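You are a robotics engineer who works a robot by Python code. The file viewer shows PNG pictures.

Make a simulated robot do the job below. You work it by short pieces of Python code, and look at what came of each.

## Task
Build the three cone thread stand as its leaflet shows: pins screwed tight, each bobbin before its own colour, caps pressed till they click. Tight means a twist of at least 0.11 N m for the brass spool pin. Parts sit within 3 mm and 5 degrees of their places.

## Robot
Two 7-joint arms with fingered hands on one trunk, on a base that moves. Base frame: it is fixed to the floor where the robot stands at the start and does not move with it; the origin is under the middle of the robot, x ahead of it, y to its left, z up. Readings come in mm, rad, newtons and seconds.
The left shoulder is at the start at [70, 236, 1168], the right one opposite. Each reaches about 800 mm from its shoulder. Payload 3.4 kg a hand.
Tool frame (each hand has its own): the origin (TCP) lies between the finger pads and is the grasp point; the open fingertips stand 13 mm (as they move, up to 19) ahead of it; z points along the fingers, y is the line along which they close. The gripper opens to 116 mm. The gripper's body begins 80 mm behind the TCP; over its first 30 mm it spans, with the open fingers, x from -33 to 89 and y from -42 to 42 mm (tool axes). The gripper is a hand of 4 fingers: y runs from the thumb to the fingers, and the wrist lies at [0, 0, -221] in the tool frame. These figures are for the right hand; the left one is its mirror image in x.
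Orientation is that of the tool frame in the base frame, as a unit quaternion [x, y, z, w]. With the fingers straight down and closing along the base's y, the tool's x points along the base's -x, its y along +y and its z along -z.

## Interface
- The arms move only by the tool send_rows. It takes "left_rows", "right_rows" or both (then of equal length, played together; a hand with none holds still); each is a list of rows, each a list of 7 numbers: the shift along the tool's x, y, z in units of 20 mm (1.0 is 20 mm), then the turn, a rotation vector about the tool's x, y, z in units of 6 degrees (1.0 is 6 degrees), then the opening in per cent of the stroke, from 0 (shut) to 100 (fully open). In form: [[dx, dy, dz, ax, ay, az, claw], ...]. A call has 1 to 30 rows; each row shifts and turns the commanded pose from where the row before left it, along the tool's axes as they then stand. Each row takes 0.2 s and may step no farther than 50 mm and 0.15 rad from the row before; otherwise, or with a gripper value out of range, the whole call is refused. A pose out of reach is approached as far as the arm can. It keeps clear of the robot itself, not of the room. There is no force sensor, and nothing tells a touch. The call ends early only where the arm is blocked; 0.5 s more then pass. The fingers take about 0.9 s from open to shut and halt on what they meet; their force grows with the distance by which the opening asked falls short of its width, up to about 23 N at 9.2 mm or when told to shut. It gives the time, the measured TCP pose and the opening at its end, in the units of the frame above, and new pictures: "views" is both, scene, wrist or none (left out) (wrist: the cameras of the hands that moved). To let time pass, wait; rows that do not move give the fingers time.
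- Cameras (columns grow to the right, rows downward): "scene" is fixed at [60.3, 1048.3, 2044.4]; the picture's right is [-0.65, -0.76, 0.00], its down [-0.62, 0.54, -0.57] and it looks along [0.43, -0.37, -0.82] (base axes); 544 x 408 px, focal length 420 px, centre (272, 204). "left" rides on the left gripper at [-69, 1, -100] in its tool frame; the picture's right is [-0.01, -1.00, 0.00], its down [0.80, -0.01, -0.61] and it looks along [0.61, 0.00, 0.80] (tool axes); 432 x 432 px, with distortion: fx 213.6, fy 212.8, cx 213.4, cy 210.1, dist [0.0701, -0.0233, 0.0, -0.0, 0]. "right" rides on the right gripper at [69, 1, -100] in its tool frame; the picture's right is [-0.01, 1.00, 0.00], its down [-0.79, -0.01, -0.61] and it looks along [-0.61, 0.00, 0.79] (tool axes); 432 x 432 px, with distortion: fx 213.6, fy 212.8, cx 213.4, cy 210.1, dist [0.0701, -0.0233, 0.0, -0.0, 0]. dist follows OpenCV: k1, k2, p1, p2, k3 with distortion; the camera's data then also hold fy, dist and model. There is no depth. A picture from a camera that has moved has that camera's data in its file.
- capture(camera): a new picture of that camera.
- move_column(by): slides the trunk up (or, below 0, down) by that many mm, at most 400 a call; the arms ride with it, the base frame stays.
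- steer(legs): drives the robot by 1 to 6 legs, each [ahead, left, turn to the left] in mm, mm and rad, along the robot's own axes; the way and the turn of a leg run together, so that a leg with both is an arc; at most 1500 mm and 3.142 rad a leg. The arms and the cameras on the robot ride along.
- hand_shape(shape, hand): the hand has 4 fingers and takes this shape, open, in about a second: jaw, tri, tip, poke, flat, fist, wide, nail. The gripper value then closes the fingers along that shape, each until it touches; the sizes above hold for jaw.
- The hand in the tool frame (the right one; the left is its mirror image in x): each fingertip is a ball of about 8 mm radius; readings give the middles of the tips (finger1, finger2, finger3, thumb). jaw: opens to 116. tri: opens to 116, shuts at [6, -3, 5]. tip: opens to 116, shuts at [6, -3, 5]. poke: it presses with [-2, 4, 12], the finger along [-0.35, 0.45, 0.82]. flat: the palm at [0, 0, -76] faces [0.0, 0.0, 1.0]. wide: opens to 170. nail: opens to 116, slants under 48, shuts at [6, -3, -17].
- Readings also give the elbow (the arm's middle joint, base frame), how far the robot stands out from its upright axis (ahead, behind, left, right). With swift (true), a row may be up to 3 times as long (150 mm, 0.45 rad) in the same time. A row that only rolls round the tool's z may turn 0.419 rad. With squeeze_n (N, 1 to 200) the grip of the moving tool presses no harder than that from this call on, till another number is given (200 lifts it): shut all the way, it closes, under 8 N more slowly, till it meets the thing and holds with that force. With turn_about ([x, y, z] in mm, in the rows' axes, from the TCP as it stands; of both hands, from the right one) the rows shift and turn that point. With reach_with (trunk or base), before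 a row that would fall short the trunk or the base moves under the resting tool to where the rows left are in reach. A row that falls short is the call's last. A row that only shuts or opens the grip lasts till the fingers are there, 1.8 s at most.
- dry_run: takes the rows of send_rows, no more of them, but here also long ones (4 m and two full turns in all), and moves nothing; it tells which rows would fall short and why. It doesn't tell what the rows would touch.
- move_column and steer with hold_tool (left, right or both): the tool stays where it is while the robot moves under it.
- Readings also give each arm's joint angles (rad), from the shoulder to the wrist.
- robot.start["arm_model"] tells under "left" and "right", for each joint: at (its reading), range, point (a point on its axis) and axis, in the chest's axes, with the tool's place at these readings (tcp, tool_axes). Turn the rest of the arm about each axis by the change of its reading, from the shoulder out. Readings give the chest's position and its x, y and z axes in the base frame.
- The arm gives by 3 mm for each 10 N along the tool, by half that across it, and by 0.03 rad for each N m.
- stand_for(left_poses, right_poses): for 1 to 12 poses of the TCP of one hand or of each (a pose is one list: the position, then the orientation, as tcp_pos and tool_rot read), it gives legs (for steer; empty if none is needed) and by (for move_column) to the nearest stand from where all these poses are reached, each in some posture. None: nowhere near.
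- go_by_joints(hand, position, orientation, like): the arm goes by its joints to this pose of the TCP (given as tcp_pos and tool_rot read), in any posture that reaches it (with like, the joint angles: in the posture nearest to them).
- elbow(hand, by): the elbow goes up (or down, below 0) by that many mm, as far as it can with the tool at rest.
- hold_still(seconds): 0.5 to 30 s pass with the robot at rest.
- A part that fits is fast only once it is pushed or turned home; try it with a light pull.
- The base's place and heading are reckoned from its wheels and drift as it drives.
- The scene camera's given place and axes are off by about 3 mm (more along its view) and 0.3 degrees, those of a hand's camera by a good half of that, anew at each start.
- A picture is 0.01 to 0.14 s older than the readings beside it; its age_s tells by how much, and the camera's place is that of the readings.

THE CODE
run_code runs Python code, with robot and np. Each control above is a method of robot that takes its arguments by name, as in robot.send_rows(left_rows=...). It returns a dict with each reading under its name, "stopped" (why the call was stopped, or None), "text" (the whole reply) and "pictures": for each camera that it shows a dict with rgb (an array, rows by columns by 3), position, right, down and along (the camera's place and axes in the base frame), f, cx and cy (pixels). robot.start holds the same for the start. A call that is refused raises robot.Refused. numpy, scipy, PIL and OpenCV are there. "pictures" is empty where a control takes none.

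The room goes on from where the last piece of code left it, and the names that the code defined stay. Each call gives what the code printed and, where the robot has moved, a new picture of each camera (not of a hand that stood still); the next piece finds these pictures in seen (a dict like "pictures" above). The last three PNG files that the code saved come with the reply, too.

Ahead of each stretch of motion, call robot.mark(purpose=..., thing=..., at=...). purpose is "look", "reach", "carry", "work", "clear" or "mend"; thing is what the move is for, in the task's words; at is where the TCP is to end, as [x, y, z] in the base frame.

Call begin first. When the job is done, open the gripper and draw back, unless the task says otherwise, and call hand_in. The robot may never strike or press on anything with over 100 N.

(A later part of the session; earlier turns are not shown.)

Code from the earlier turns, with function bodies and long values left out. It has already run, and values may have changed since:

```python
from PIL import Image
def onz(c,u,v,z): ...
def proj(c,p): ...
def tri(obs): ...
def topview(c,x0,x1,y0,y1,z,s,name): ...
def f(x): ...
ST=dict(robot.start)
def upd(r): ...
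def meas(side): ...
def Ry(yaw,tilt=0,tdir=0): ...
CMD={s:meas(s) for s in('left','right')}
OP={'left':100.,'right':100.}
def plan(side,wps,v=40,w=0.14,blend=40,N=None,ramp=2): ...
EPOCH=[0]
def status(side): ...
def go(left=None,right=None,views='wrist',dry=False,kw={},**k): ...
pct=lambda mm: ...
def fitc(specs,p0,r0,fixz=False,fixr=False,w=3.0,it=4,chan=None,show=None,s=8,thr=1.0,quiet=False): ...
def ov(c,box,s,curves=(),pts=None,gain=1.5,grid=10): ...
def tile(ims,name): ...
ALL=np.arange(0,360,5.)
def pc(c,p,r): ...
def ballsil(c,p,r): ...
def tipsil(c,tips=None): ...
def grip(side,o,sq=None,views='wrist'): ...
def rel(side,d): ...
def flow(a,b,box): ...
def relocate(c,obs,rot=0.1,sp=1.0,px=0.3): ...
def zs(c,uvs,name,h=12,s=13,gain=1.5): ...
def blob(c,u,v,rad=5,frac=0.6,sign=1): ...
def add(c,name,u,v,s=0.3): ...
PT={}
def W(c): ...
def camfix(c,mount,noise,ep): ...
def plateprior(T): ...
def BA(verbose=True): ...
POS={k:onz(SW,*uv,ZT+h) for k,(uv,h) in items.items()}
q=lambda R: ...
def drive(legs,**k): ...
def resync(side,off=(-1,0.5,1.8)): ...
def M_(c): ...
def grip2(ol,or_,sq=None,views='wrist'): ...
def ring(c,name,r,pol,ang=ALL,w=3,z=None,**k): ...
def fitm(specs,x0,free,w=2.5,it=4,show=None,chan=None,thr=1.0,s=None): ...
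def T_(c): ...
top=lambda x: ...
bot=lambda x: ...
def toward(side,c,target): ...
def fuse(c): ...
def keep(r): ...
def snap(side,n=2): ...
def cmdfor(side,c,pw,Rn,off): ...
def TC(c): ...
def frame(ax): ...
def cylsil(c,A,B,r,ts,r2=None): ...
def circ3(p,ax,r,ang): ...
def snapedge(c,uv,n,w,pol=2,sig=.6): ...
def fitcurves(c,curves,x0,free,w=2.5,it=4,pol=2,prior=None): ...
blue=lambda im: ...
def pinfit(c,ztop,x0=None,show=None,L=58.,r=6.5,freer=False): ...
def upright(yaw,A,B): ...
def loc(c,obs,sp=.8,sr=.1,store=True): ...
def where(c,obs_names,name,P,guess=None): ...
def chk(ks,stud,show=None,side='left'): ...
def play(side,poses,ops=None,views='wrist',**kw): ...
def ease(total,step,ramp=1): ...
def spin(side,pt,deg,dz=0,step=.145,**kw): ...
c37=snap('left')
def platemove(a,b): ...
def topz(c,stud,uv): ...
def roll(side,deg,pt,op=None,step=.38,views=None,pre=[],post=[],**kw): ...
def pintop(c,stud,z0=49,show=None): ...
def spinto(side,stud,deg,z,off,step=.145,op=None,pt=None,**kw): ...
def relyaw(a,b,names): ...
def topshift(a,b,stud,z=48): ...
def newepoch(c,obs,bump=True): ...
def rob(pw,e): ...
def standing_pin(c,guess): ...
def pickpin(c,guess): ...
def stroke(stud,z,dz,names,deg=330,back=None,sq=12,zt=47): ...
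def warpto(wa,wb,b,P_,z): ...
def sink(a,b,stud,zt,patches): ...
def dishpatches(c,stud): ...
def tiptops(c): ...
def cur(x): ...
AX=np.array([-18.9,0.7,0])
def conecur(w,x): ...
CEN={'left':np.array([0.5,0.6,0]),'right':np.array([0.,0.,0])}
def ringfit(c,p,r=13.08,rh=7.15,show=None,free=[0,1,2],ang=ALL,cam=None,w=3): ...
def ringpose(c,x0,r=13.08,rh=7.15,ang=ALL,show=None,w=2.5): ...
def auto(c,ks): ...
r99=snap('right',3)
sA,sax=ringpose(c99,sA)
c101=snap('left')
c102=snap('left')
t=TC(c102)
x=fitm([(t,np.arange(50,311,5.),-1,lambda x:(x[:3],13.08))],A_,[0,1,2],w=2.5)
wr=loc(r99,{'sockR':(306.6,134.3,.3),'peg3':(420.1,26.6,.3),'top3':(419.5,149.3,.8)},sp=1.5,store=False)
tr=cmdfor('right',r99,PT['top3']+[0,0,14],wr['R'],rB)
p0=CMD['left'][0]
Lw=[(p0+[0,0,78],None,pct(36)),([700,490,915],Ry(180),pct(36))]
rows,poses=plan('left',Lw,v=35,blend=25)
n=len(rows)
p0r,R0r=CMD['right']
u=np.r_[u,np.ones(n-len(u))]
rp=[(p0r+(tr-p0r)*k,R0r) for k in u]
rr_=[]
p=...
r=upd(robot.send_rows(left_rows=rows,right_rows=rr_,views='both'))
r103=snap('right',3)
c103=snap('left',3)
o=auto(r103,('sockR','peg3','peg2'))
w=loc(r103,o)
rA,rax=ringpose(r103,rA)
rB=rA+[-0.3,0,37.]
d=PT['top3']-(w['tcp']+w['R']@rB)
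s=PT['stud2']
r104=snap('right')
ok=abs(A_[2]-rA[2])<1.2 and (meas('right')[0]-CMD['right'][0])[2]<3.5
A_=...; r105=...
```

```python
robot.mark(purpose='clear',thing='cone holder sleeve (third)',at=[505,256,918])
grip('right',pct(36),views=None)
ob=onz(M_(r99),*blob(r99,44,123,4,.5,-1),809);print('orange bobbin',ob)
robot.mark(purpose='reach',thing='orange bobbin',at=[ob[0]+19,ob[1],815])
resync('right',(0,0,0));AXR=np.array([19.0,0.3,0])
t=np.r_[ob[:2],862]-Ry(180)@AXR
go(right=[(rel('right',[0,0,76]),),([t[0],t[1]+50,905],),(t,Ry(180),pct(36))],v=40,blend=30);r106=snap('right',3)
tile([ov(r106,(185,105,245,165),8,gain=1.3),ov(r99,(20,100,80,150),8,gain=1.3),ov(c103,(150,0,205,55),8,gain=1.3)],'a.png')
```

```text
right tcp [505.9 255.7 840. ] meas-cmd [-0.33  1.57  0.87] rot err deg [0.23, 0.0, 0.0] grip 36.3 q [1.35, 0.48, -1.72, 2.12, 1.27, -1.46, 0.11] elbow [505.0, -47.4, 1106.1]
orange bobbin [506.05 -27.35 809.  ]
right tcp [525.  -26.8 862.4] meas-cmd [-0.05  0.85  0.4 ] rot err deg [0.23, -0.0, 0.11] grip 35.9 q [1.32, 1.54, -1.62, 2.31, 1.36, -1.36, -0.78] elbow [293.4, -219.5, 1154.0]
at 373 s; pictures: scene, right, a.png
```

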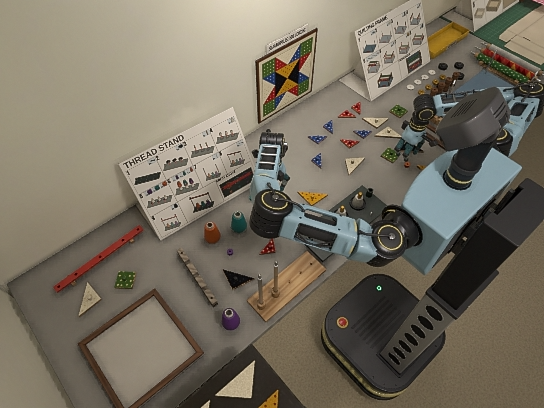

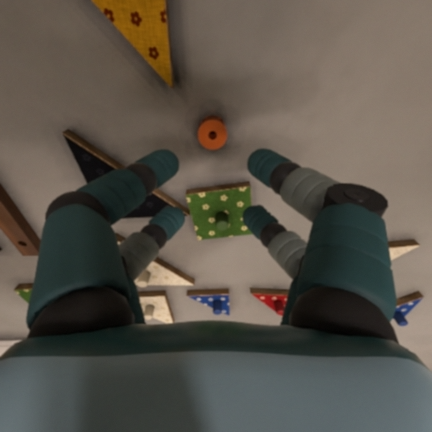

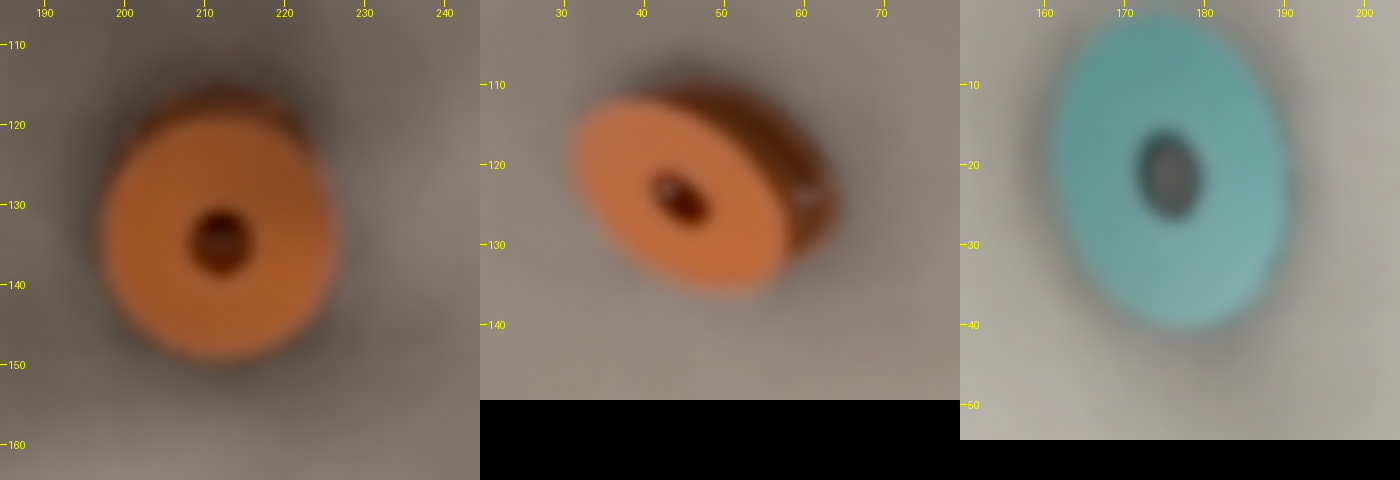

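```python
w1,w2=M_(r99),M_(r106)
p,res=tri([(w1,*blob(r99,44.5,124.2,6,.5,-1)),(w2,*blob(r106,212,134.7,7,.5,-1))]);print(p,res)
sh=[]
x=fitm([(w2,ALL,1,lambda x:(x[:3],x[3]))],np.r_[p,3.0],[0,1,3],w=2,show=sh)
red=[1,-.5,-.5]
y=fitm([(w2,np.arange(-100,101,5.),-1,lambda y:(np.r_[y[:2],p[2]],y[2])),(w2,np.arange(140,221,5.),-1,lambda y:(np.r_[y[:2],y[3]],y[2]))],[x[0],x[1],10.5,798],[2,3],w=3,chan=red,show=sh)
tile(sh,'a.png')
# peg thickness
w=W(c37);print(PT['peg1'])
ov(W(r105),(195,35,235,75),16,[pc(W(r105),PT['peg3'],2.5),pc(W(r105),PT['peg3']-[0,0,17],3)]).save('b.png')
```

```text
[505.77 -26.9  809.79] [0.1, 0.1]
fit [506.07, -26.92, 809.79, 2.74] rms 0.06 n 72
fit [506.07, -26.92, 10.13, 809.21] rms 0.14 n 58
[445.01 432.41 826.94]
at 373 s; pictures: a.png, b.png
```

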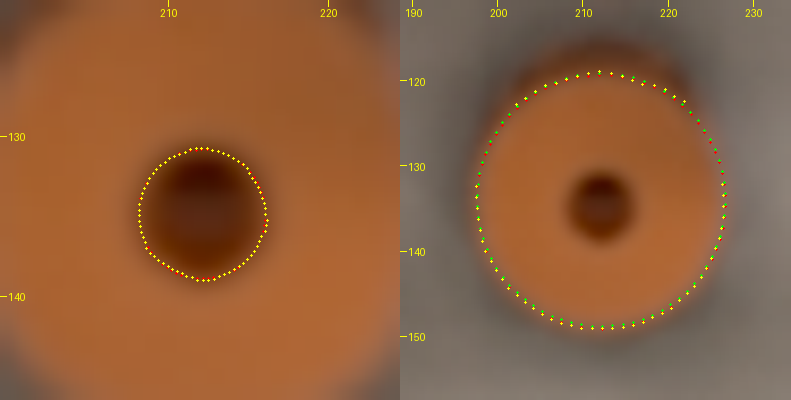

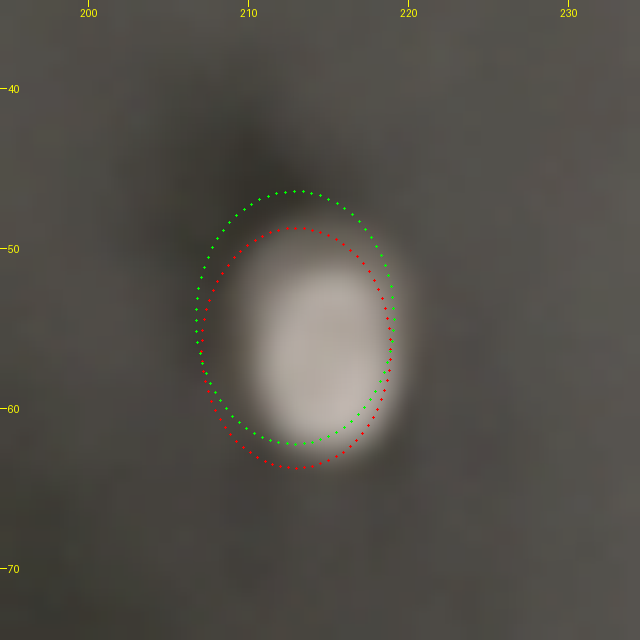

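```python
import inspect
Image.fromarray(r106['rgb']).resize((864,864),Image.BICUBIC).save('a.png')
Image.fromarray(c103['rgb']).resize((864,864),Image.BICUBIC).save('b.png')
Ss=snap('scene',1) if False else None
print(POS)
status('left');status('right')
print(ST.keys())
```

```text
{'orange cone': array([740.7 , 730.91, 876.  ]), 'teal cone': array([714.59, 635.82, 876.  ]), 'purple cone': array([463.99, 865.15, 876.  ]), 'teal bob': array([776.53, 527.72, 808.  ]), 'purple bob': array([651.93, 723.67, 808.  ]), 'sl1': array([659.64, 431.72, 832.  ]), 'sl2': array([882.91, 218.05, 832.  ]), 'sl3': array([ 779.65, -309.94,  832.  ]), 'dishB': array([959.12, -91.37, 800.  ]), 'dishC': array([946.82, 387.21, 800.  ]), 'cap': array([987.12, 268.82, 811.  ]), 'mast1 base': array([440.12, 708.02, 826.  ]), 'mast2 base': array([438.68, 765.56, 826.  ]), 'bar L': array([ 900.17, 1208.  ,  816.  ]), 'bar R': array([922.83, 911.73, 816.  ]), 'bar mid': array([ 911.28, 1059.78,  816.  ]), 'leaf BL': array([845.68, 871.66, 796.  ]), 'leaf BR': array([818.58, 454.06, 796.  ])}
left tcp [698.6 491.3 913.8] meas-cmd [-1.4  1.3 -1.2] rot err deg [-0.0, -0.11, -0.11] grip 36.6 q [1.84, 0.73, -2.02, 1.62, -1.38, 1.3, -0.75] elbow [474.5, 689.6, 1210.1]
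right tcp [525.  -26.8 862.4] meas-cmd [-0.05  0.85  0.4 ] rot err deg [0.23, -0.0, 0.11] grip 35.9 q [1.32, 1.54, -1.62, 2.31, 1.36, -1.36, -0.78] elbow [293.4, -219.5, 1154.0]
dict_keys(['stopped', 'text', 't', 'left_tcp_pos', 'left_tool_rot', 'left_grip_width', 'left_shape', 'left_fingertips', 'left_joint angles', 'left_elbow', 'right_tcp_pos', 'right_tool_rot', 'right_grip_width', 'right_shape', 'right_fingertips', 'right_joint angles', 'right_elbow', 'trunk travel left (down, up)', 'robot x, y, heading', 'stands out', 'chest position', 'chest axes', 'pictures', 'arm_model', "left joints allow a turn about the tool's z of", "right joints allow a turn about the tool's z of", 'left hand out of reach, approached as far as the arm can'])
at 373 s; pictures: a.png, b.png
```

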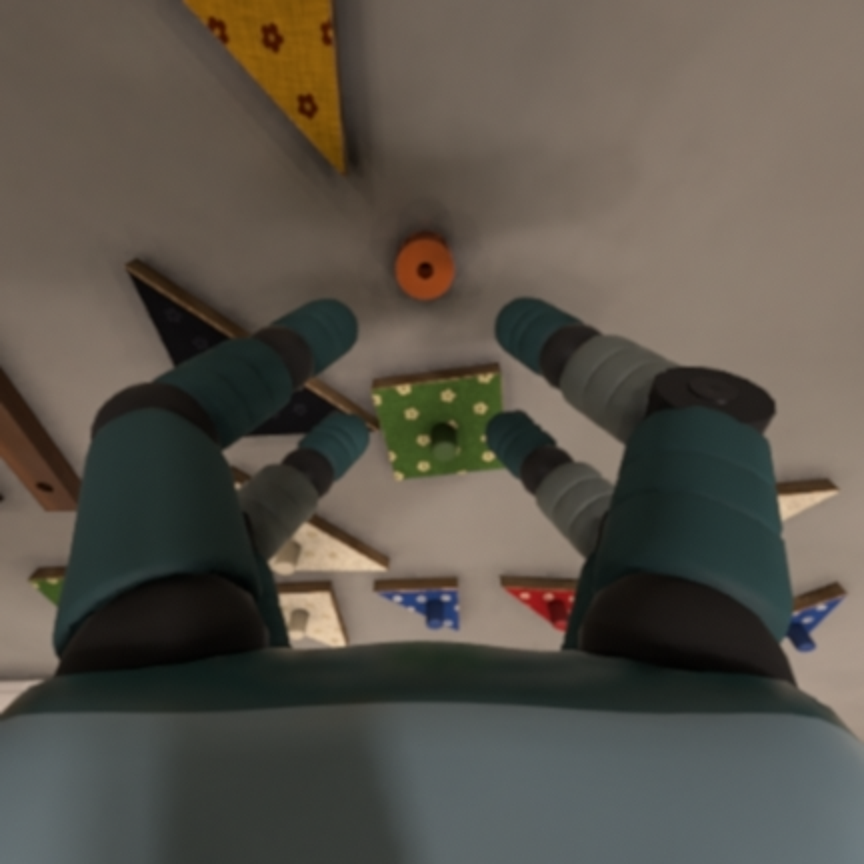

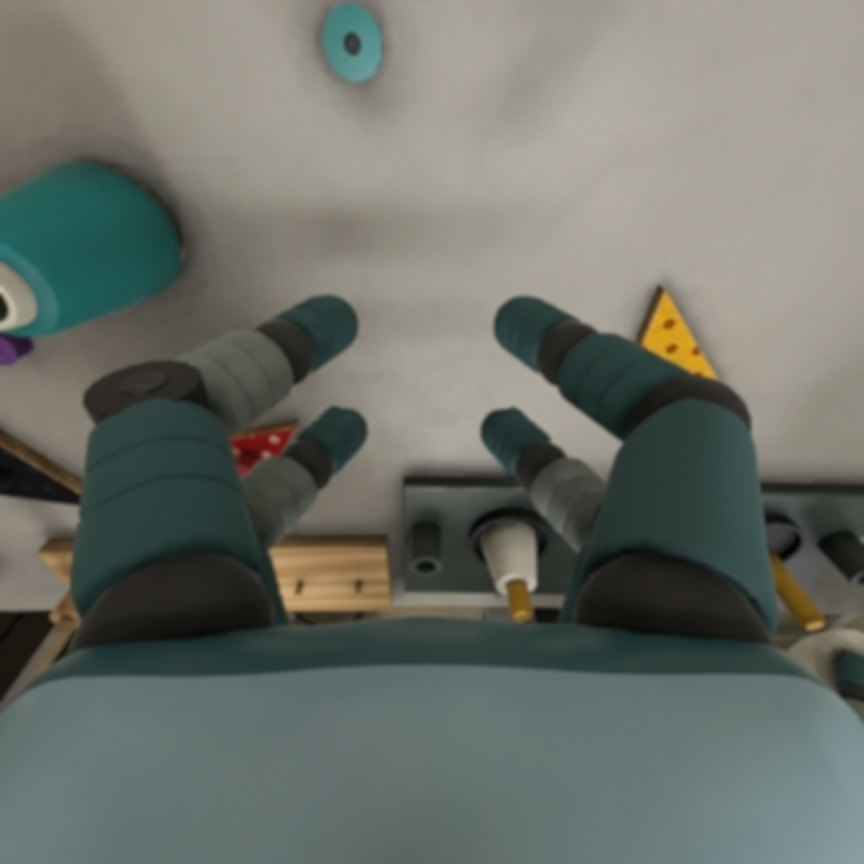

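```python
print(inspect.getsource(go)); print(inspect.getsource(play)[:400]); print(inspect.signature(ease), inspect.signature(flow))
print(AX,AXR,CEN, ST['right_fingertips'],ST['left_fingertips'])
S9=snap('scene',2)
Image.fromarray(S9['rgb']).resize((1632,1224),Image.BICUBIC).save('a.png')
```

```text
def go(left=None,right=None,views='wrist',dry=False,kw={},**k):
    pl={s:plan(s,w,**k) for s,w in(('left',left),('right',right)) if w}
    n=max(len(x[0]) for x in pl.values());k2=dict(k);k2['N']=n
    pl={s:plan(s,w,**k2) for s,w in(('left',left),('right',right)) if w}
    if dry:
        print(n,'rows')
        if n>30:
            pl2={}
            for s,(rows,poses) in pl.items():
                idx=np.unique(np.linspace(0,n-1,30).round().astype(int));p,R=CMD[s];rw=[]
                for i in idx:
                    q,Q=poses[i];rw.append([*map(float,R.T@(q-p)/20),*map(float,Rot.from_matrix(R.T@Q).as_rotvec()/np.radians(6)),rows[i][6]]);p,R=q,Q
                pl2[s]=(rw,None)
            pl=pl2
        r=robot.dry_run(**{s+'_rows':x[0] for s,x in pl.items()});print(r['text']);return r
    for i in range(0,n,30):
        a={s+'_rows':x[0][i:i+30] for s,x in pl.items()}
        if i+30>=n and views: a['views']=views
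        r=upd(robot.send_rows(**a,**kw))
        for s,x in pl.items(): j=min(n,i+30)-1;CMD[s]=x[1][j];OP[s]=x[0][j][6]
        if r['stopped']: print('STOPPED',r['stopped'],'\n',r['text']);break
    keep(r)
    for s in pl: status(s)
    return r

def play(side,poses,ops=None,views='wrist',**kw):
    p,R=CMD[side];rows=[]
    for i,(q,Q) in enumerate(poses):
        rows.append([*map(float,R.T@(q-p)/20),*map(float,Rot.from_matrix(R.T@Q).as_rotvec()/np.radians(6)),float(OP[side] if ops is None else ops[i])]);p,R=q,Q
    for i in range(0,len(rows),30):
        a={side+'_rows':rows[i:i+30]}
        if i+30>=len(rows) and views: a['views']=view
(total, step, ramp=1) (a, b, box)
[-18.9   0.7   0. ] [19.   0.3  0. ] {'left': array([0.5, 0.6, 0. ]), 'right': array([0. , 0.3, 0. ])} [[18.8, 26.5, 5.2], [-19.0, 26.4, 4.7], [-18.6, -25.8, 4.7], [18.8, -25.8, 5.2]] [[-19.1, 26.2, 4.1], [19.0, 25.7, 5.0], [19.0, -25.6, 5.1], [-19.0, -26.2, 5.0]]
at 373 s; pictures: a.png
```

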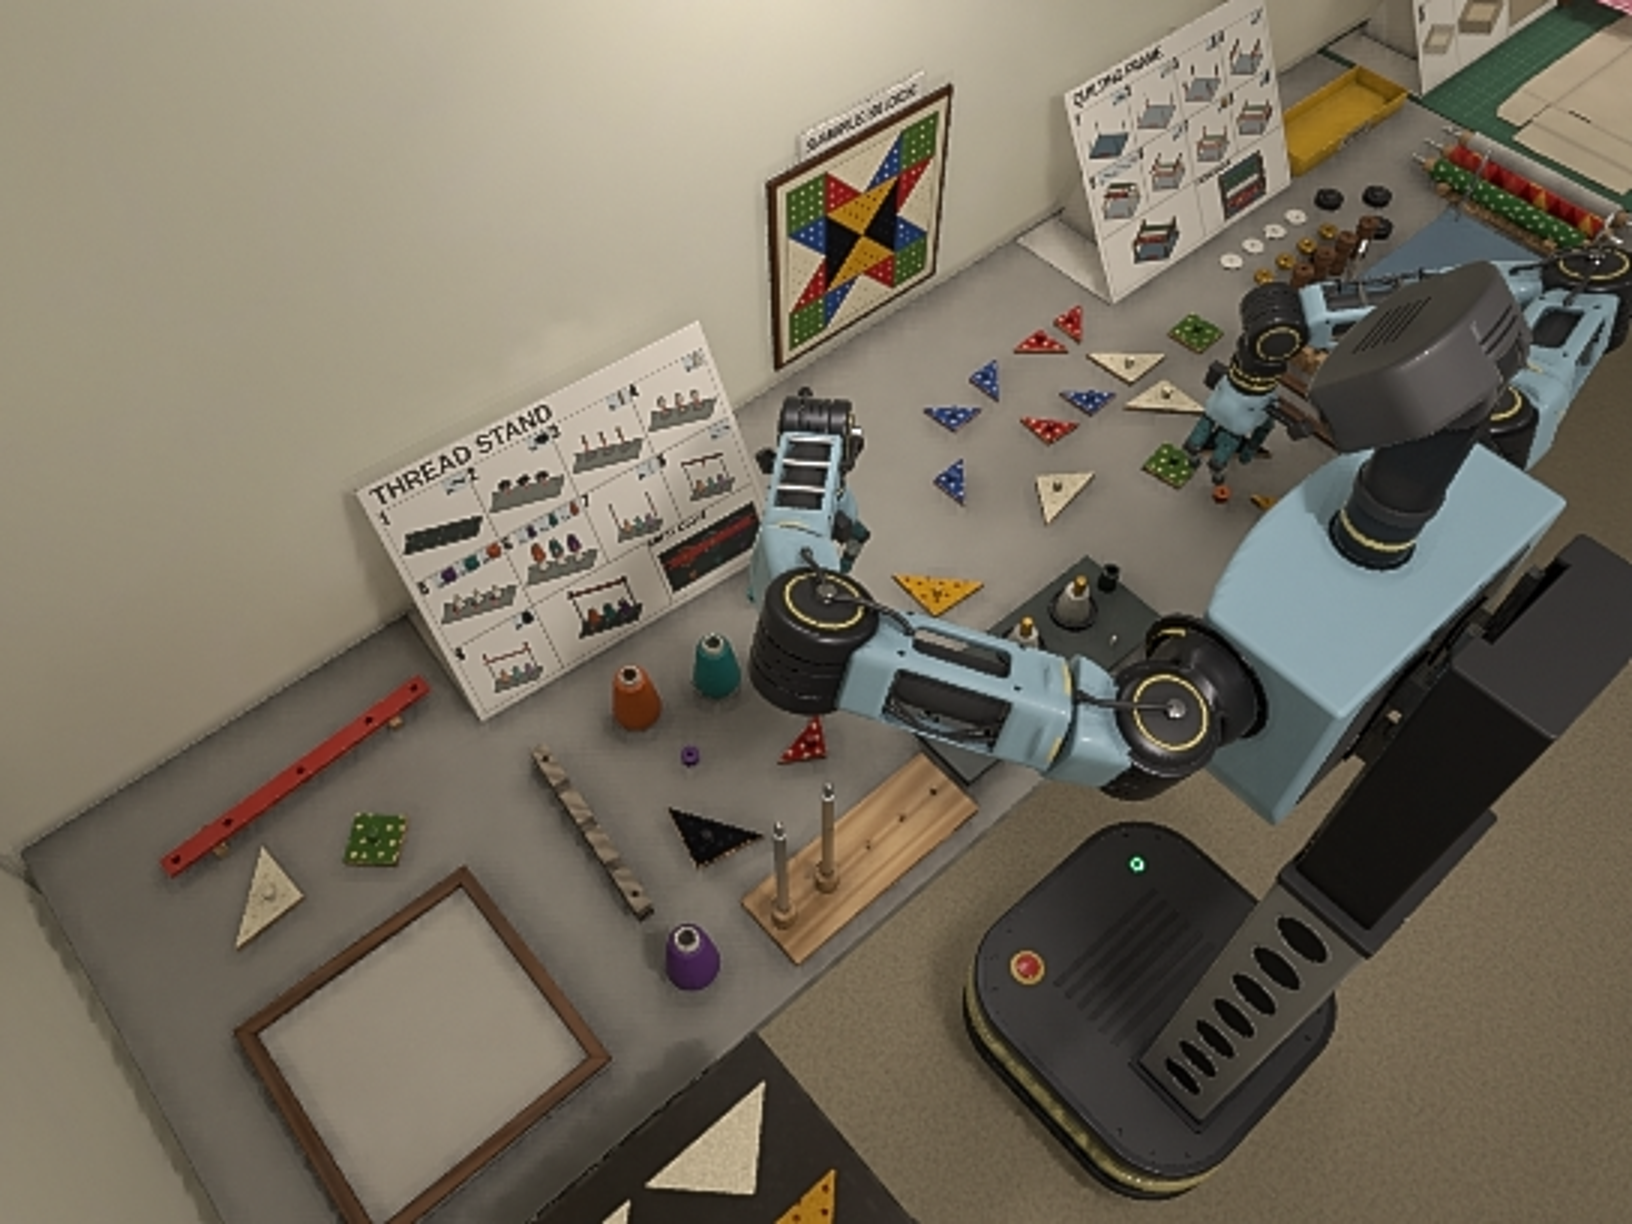

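```python
m=M_(r106)
for n,(u,v) in dict(gA=(373/2,381/2),gB=(499/2,364/2),blk=(378/2,428/2),blk2=(130/2,262/2),yel=(345/2,172/2)).items(): print(n,onz(m,u,v,798))
topview(m,440,620,-120,70,798,4,'a.png')
```

```text
gA [558.65 -50.36 798.  ]
gB [550.55   4.94 798.  ]
blk [585.5 -50.2 798. ]
blk2 [ 507.39 -133.56  798.  ]
yel [478.59 -52.43 798.  ]
at 373 s; pictures: a.png
```

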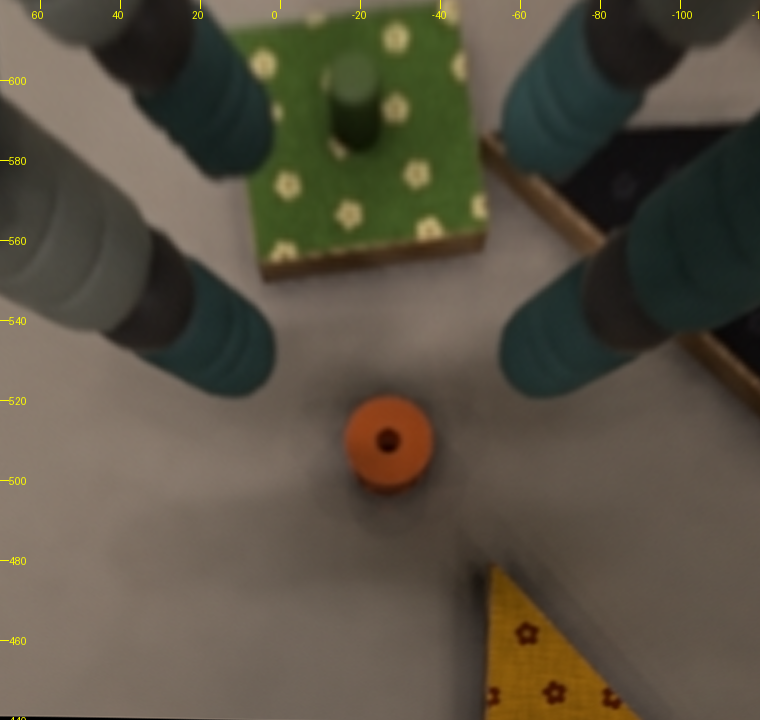

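```python
m=M_(c103)
p=onz(m,176,21.5,809.8);print(p)
sh=[]
xt=ringfit(c103,p,r=10.13,rh=2.74,show=sh,free=[0,1])
tile(sh,'a.png')
FR=np.array([-19,0.3,0.])
resync('right',(0,0,0));resync('left',(0,0,0))
OB=np.array([506.07,-26.92,809.8])
R1=Ry(158)
go(right=[(np.r_[OB[:2],835]-R1@FR,R1,pct(34)),(np.r_[OB[:2],815]-R1@FR,R1,pct(34)),(np.r_[OB[:2],920]-R1@FR,R1,pct(34)),(np.array([426,432,920]),Ry(180),pct(34)),(np.array([426,432,826]),Ry(180),pct(34))],dry=True)
```

```text
[778.   518.98 809.8 ]
fit [777.97, 519.17, 809.8] rms 0.24 n 130
21 rows
right hand would fall short: row 7, 8, 9, 10 (row 7: joint 4 at its end (1 is at the shoulder); short by 9.0 mm and 0.0 rad; another posture of the arm reaches the last pose; with reach_with the robot looks for a place from which the rows are in reach)
right fingertips at the last pose, as now bent (base frame): [[408.0, 457.0, 821.0], [446.0, 457.0, 821.0], [446.0, 405.0, 820.0], [408.0, 405.0, 820.0]]
at 373 s; pictures: scene, a.png
```

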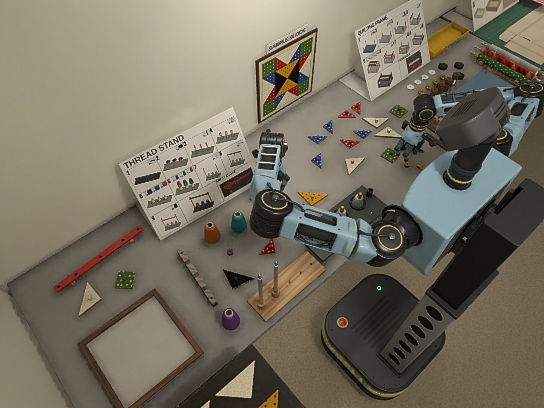

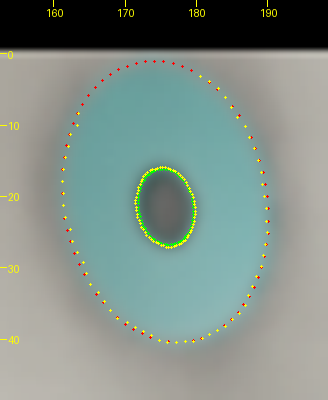

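```python
TB=np.array([778.0,519.2,809.8]);RL=Ry(180)
pr=np.r_[OB[:2],821]-R1@FR; pl=np.r_[TB[:2],823]-RL@AX
robot.mark(purpose='reach',thing='orange and teal bobbins',at=[float(x) for x in pr])
r=go(right=[(pr+[0,0,22],R1,pct(34)),(pr,R1,pct(34))],left=[(pl+[-4,-2,35],RL,pct(34)),(pl,RL,pct(34))],v=25,blend=20)
r107=snap('right');c108=snap('left')
sh=[]
xo=ringfit(r107,OB,r=10.13,rh=2.74,show=sh,free=[0,1,2])
xt=ringfit(c108,TB,r=10.13,rh=2.74,show=sh,free=[0,1,2])
tile(sh,'a.png')
for c,x in((r107,xo),(c108,xt)):
    m=M_(c);print('tool',m['R'].T@(x-m['tcp']),c['tips'])
```

```text
left tcp [759.4 518.6 822.7] meas-cmd [ 0.3  0.1 -0.3] rot err deg [-0.0, -0.11, -0.11] grip 34.8 q [1.59, 0.57, -2.02, 1.18, -1.38, 1.18, -0.99] elbow [504.5, 651.3, 1158.3]
right tcp [487.5 -20.6 819.4] meas-cmd [-0.84 -0.52 -1.6 ] rot err deg [0.11, -0.02, -0.37] grip 33.8 q [1.2, 1.58, -1.69, 2.39, 1.2, -1.24, -0.31] elbow [279.9, -219.7, 1152.9]
fit [505.59, -28.52, 808.63] rms 0.16 n 101
fit [778.31, 519.02, 809.26] rms 0.24 n 114
tool [-19.46  -0.14  11.51] [[ 18.6  25.5   4.3]
 [-19.7  24.5   4.7]
 [-19.1 -24.8   4.8]
 [ 19.3 -25.    4.8]]
tool [-18.96  -0.03  13.88] [[-19.2  25.4   4.6]
 [ 18.9  25.    4.7]
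 [ 19.1 -25.4   5. ]
 [-18.7 -25.1   4.7]]
at 376 s; pictures: scene, right, left, a.png
```

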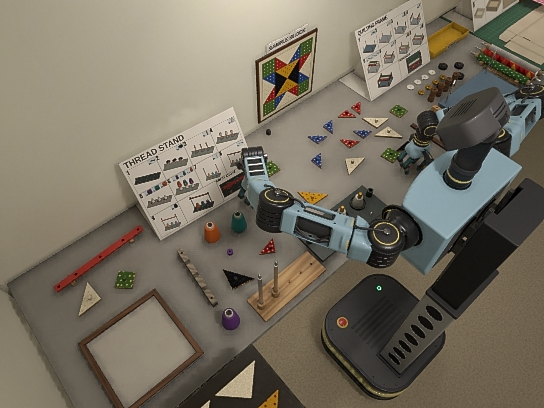

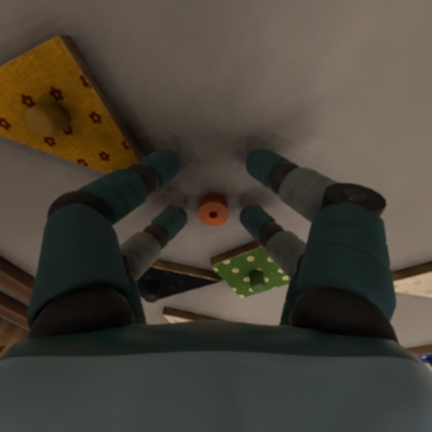

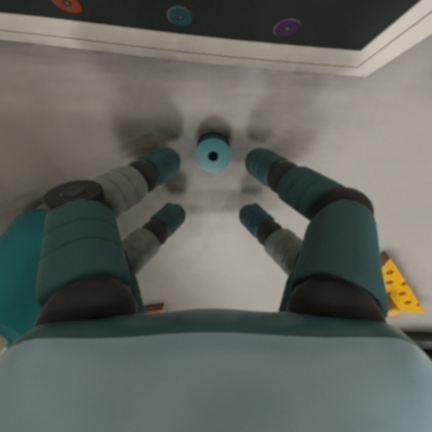

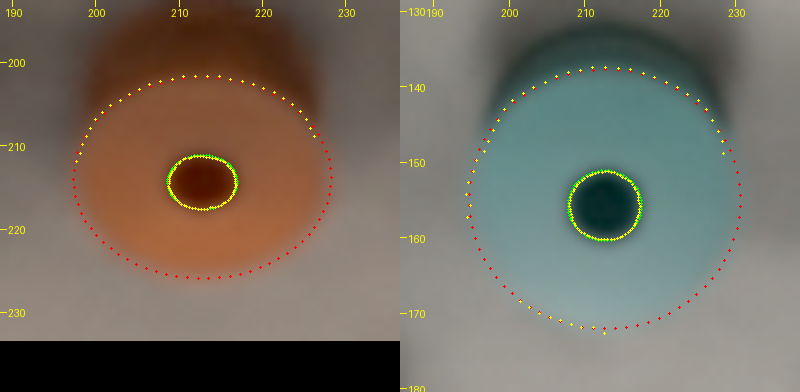

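```python
def bobfit(c,x0,free=[0,1,2],show=None,r=10.13,rh=2.74,ang=ALL,w=2.5):
    t=TC(c)
    def cur(x):
        ax=np.array([x[3],x[4],1.]);return [proj(t,circ3(x[:3],ax,r,ang)),proj(t,circ3(x[:3],ax,rh,ALL))]
    x,rms,e=fitcurves(t,cur,np.r_[x0,0,0],free,w=w);print('bob tool',np.round(x[:3],2),'tilt deg',np.round(np.degrees(x[3:]),1),'rms',round(rms,2))
    if show is not None:
        uv=np.vstack(cur(x));lo=uv.min(0).astype(int)-14;hi=uv.max(0).astype(int)+14;show.append(ov(c,(lo[0],lo[1],hi[0],hi[1]),450/max(hi-lo),cur(x),e))
    return x
sh=[]
a=bobfit(r107,[-19.4,-.1,11.5],show=sh);b=bobfit(c108,[-19,0,13.8],show=sh)
tile(sh,'a.png')
for c,x in((r107,a),(c108,b)):
    m=M_(c);print(m['tcp'],m['tcp']+m['R']@x[:3])
# fingertip balls as seen
t=TC(r107);sh=[]
for tp in ([-19,24.8,4.8],[-19,-24.8,4.8]):
    d=np.array(tp)-t['position'];uv=proj(t,circ3(np.array(tp),d,8,ALL));lo=uv.min(0).astype(int)-12;hi=uv.max(0).astype(int)+12
    sh.append(ov(r107,(lo[0],lo[1],hi[0],hi[1]),400/max(hi-lo),[uv],gain=2))
t=TC(c108)
for tp in ([-19,25.2,4.8],[-19,-25.2,4.8]):
    d=np.array(tp)-t['position'];uv=proj(t,circ3(np.array(tp),d,8,ALL));lo=uv.min(0).astype(int)-12;hi=uv.max(0).astype(int)+12
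    sh.append(ov(c108,(lo[0],lo[1],hi[0],hi[1]),400/max(hi-lo),[uv],gain=2))
tile(sh,'b.png')
```

```text
bob tool [-20.24  -0.16  12.56] tilt deg [0. 0.] rms 0.16
bob tool [-18.7   -0.03  14.51] tilt deg [0. 0.] rms 0.17
[487.64 -21.02 820.14] [506.31 -28.83 807.58]
[759.34 519.08 823.12] [778.06 519.03 808.63]
at 376 s; pictures: a.png, b.png
```

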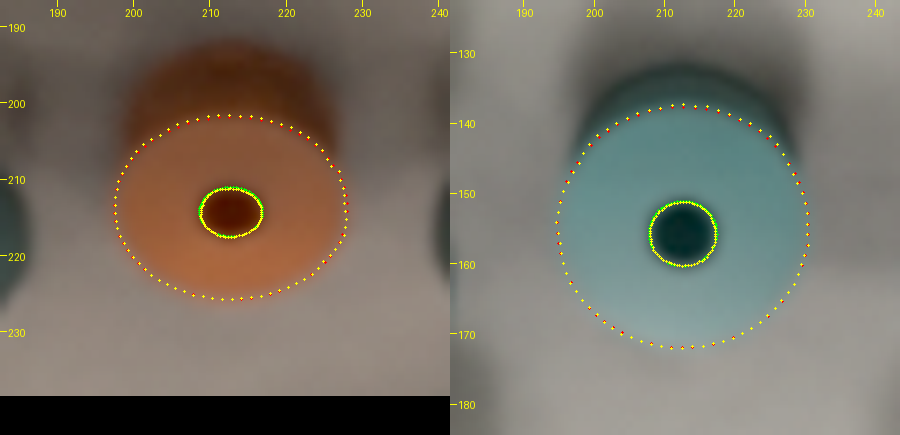

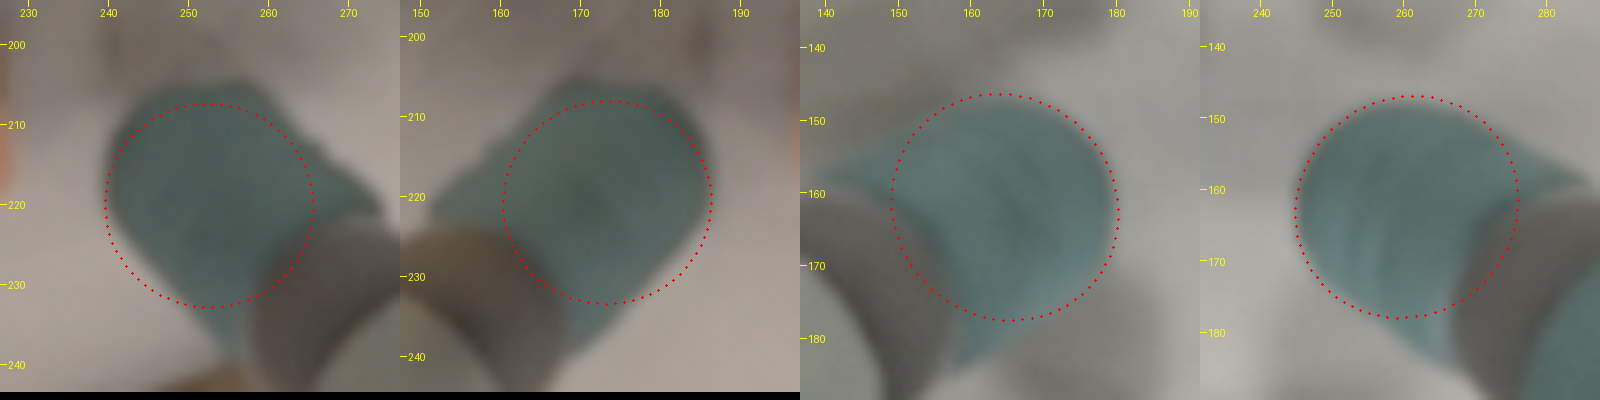

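```python
pr=CMD['right'][0]+R1@np.array([-0.6,-0.3,8.8]); pl=CMD['left'][0]+RL@np.array([0,-0.4,10.6])
robot.mark(purpose='reach',thing='orange and teal bobbins',at=[float(x) for x in pr])
r=go(right=[(pr,R1,pct(27))],left=[(pl,RL,pct(27))],v=6)
r109=snap('right');c110=snap('left')
sh=[]
a=bobfit(r109,[-19.3,0,3.5],show=sh);b=bobfit(c110,[-19,0.3,3.6],show=sh)
tile(sh,'a.png');print(r109['tips'],c110['tips'])
```

```text
left tcp [758.7 518.9 814.1] meas-cmd [-0.4  0.8  1.7] rot err deg [-0.0, -0.11, -0.11] grip 26.5 q [1.57, 0.56, -2.02, 1.16, -1.39, 1.16, -1.0] elbow [506.6, 647.9, 1153.3]
right tcp [488.7 -20.1 813.8] meas-cmd [-0.09  0.48  1.6 ] rot err deg [-0.11, 0.02, -0.15] grip 27.3 q [1.18, 1.56, -1.7, 2.37, 1.18, -1.22, -0.3] elbow [286.1, -219.7, 1147.4]
bob tool [-18.93  -0.72   5.54] tilt deg [0. 0.] rms 0.14
bob tool [-18.75   0.13   4.29] tilt deg [0. 0.] rms 0.18
[[ 18.4  21.3   5.7]
 [-18.9  22.1   3.5]
 [-18.6 -22.6   5.4]
 [ 18.9 -22.4   4.6]] [[-18.   21.1   5.3]
 [ 19.7  20.8   6. ]
 [ 18.4 -21.    4.7]
 [-19.7 -22.    5.1]]
at 377 s; pictures: scene, right, left, a.png
```

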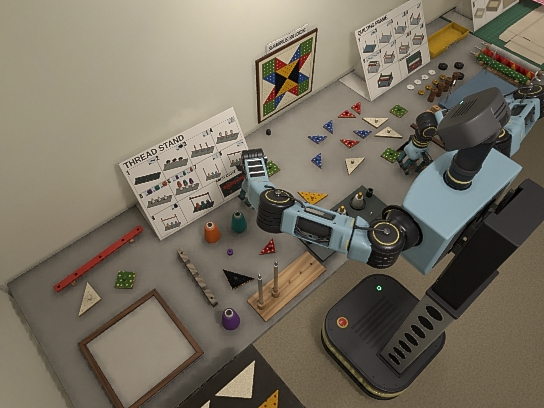

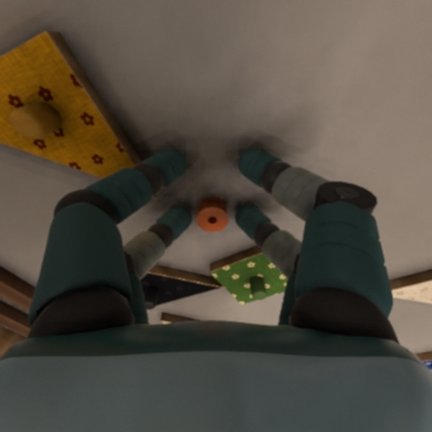

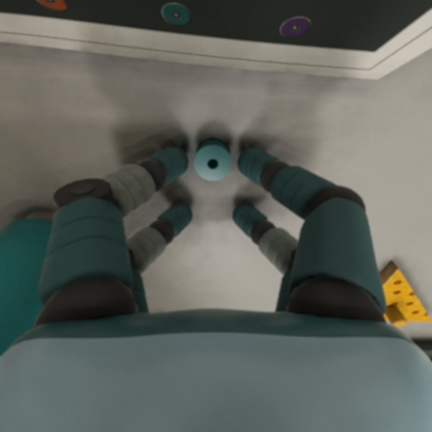

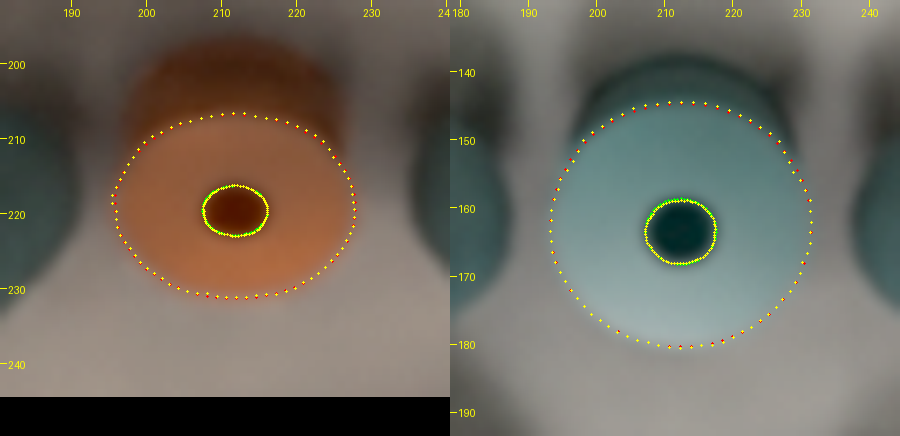

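```python
r=grip2(pct(12),pct(12),sq=7)
import time;time.sleep(0.6)
r111=snap('right');c112=snap('left')
sh=[]
a=bobfit(r111,[-19,0,4.5],show=sh);b=bobfit(c112,[-19,0.3,3.6],show=sh)
tile(sh,'a.png');print(r111['tips'],c112['tips'])
```

```text
left tcp [758.7 518.9 813.7] meas-cmd [-0.4  0.8  1.3] rot err deg [-0.0, -0.11, -0.11] grip 14.7 q [1.57, 0.55, -2.02, 1.16, -1.39, 1.16, -1.0] elbow [506.6, 647.9, 1153.3]
right tcp [488.5 -19.9 813. ] meas-cmd [-0.29  0.68  0.8 ] rot err deg [-0.02, -0.11, -0.26] grip 13.5 q [1.18, 1.56, -1.7, 2.37, 1.18, -1.22, -0.3] elbow [286.1, -219.7, 1147.4]
bob tool [-18.73  -0.49   4.19] tilt deg [0. 0.] rms 0.16
bob tool [-19.22   0.16   3.14] tilt deg [0. 0.] rms 0.28
[[ 18.5   6.2   1. ]
 [-19.2  14.7   4.1]
 [-18.6 -16.4   3.9]
 [ 19.1  -9.6   2.1]] [[-18.4  15.1   3.8]
 [ 19.1   6.2   0.6]
 [ 18.3  -6.9   0.7]
 [-19.  -15.6   3.5]]
at 378 s; pictures: scene, right, left, a.png
```

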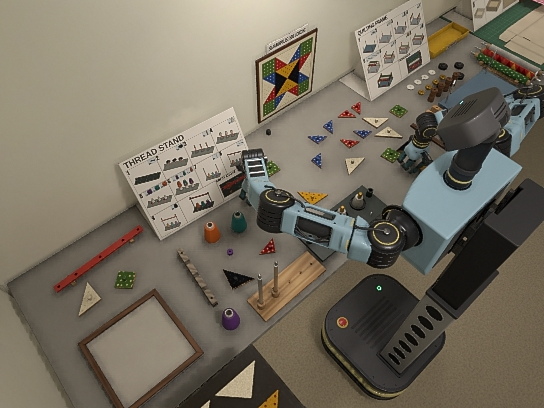

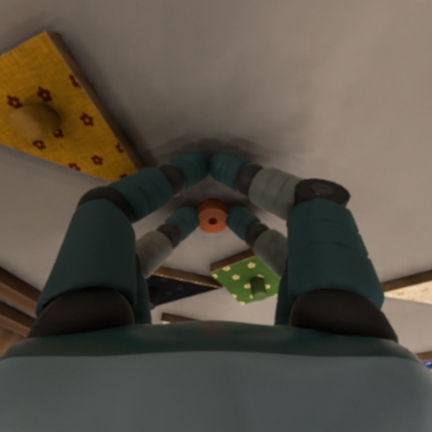

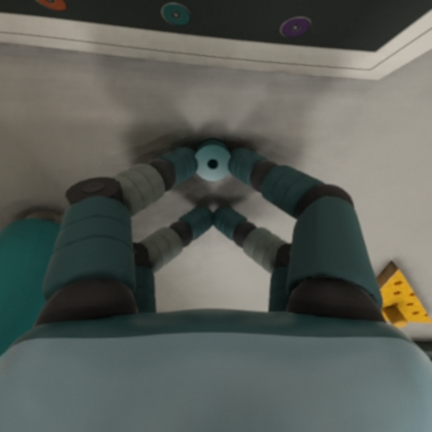

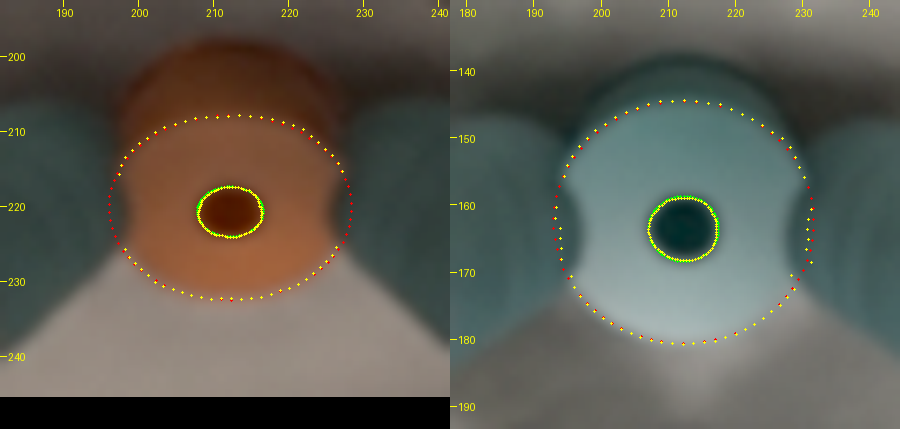

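```python
pr=rel('right',(3,0,24));pl=rel('left',(0,0,24))
robot.mark(purpose='carry',thing='orange and teal bobbins',at=[float(x) for x in pr])
r=go(right=[(pr,R1,OP['right'])],left=[(pl,RL,OP['left'])],v=8)
r113=snap('right');c114=snap('left')
sh=[]
A2=np.r_[np.arange(-60,61,6),np.arange(120,241,6)]
a=bobfit(r113,[-19,0,4.2],show=sh);b=bobfit(c114,[-19,0.3,3.2],show=sh)
tile(sh,'a.png');print(r113['tips'],c114['tips'])
```

```text
left tcp [759.2 518.9 837.5] meas-cmd [0.1 0.8 1.1] rot err deg [-0.0, -0.11, -0.11] grip 14.5 q [1.62, 0.58, -2.0, 1.2, -1.38, 1.2, -0.99] elbow [505.8, 655.0, 1163.6]
right tcp [491.2 -20.1 834.5] meas-cmd [-0.59  0.48 -1.7 ] rot err deg [-0.02, -0.11, -0.37] grip 12.2 q [1.22, 1.59, -1.65, 2.4, 1.24, -1.28, -0.32] elbow [281.9, -221.6, 1152.3]
bob tool [-18.76  -0.05   5.68] tilt deg [0. 0.] rms 0.22
bob tool [-18.93   0.35   3.89] tilt deg [0. 0.] rms 0.35
[[ 19.6  13.5   5.3]
 [-18.9  14.7   4.6]
 [-18.6 -16.2   5.1]
 [ 18.7 -14.    4.2]] [[-18.4  15.1   3.8]
 [ 19.1   6.2   0.6]
 [ 18.3  -6.9   0.7]
 [-19.  -15.6   3.5]]
at 380 s; pictures: scene, right, left, a.png
```

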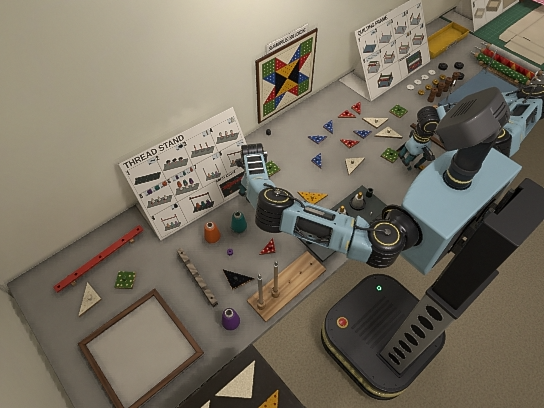

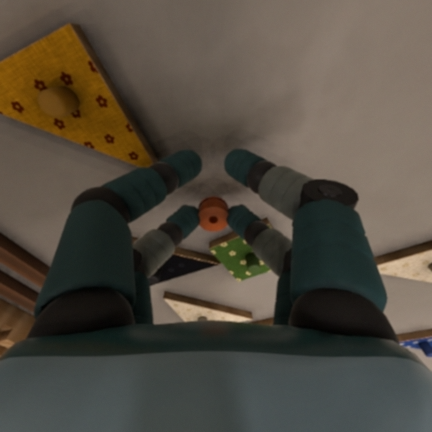

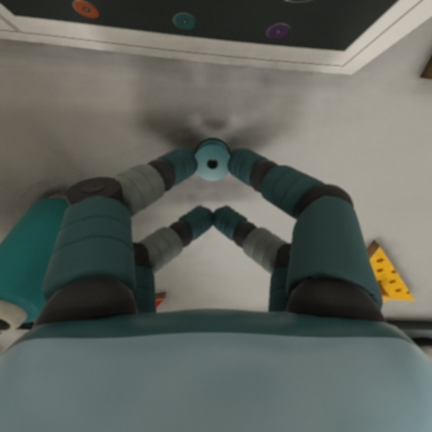

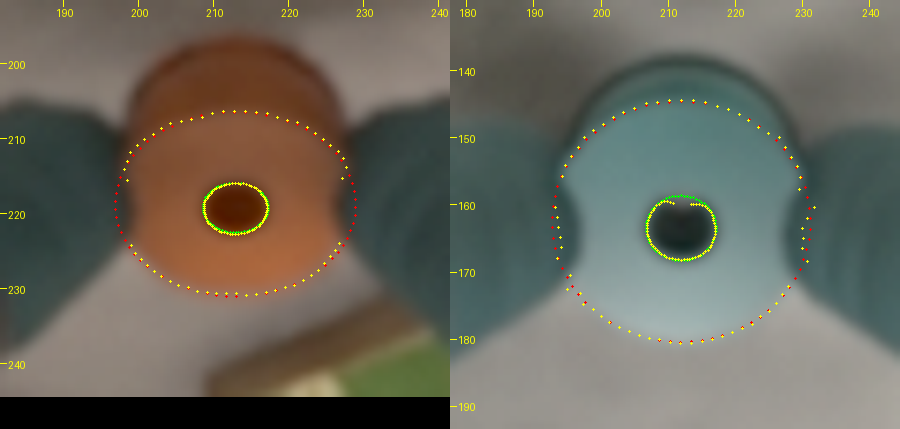

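```python
R0=Ry(180);HB=11.7
offO=np.array([-18.6,0.0,5.2+HB])   # bobbin's bottom centre in the tool frame
tgt=rob(PT['peg1'],EPOCH[0])+[0,0,6]-R0@offO
o=OP['right']
wp=[(np.array([520,-10,868.]),R1,o),(np.array([552,80,908.]),Ry(165),o),(np.array([520,250,914.]),Ry(174),o),(np.array([440,405,905.]),R0,o),(tgt+[0,0,14],R0,o),(tgt,R0,o)]
print(tgt);r=go(right=wp,dry=True)
if 'short' not in r['text']:
    robot.mark(purpose='carry',thing='orange bobbin',at=[float(x) for x in tgt])
    r=go(right=wp,v=36)
    r115=snap('right');sh=[];a=bobfit(r115,[-19,0,5.5],show=sh);tile(sh,'a.png');print(r115['tips'])
    w=W(r115);ov(r115,(100,130,330,330),4.5,[proj(w,np.array([PT[k] for k in('peg1','peg2','peg3','sockL','top1','top2')]))]).save('b.png')
```

```text
[425.82 432.23 849.84]
16 rows
every row is in reach
right fingertips at the last pose, as now bent (base frame): [[408.0, 446.0, 845.0], [446.0, 447.0, 845.0], [446.0, 416.0, 844.0], [408.0, 418.0, 845.0]]
right tcp [426.2 431.6 849.8] meas-cmd [ 0.38 -0.63 -0.04] rot err deg [0.23, 0.11, -0.23] grip 12.8 q [1.36, -0.22, -1.74, 1.72, 1.35, -1.48, 0.4] elbow [514.9, 139.1, 1104.3]
bob tool [-17.7    0.07   3.44] tilt deg [0. 0.] rms 0.25
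[[ 19.6  13.5   5.3]
 [-18.9  14.7   4.6]
 [-19.5 -14.6   4.9]
 [ 18.7 -14.    4.2]]
at 385 s; pictures: scene, right, a.png, b.png
```

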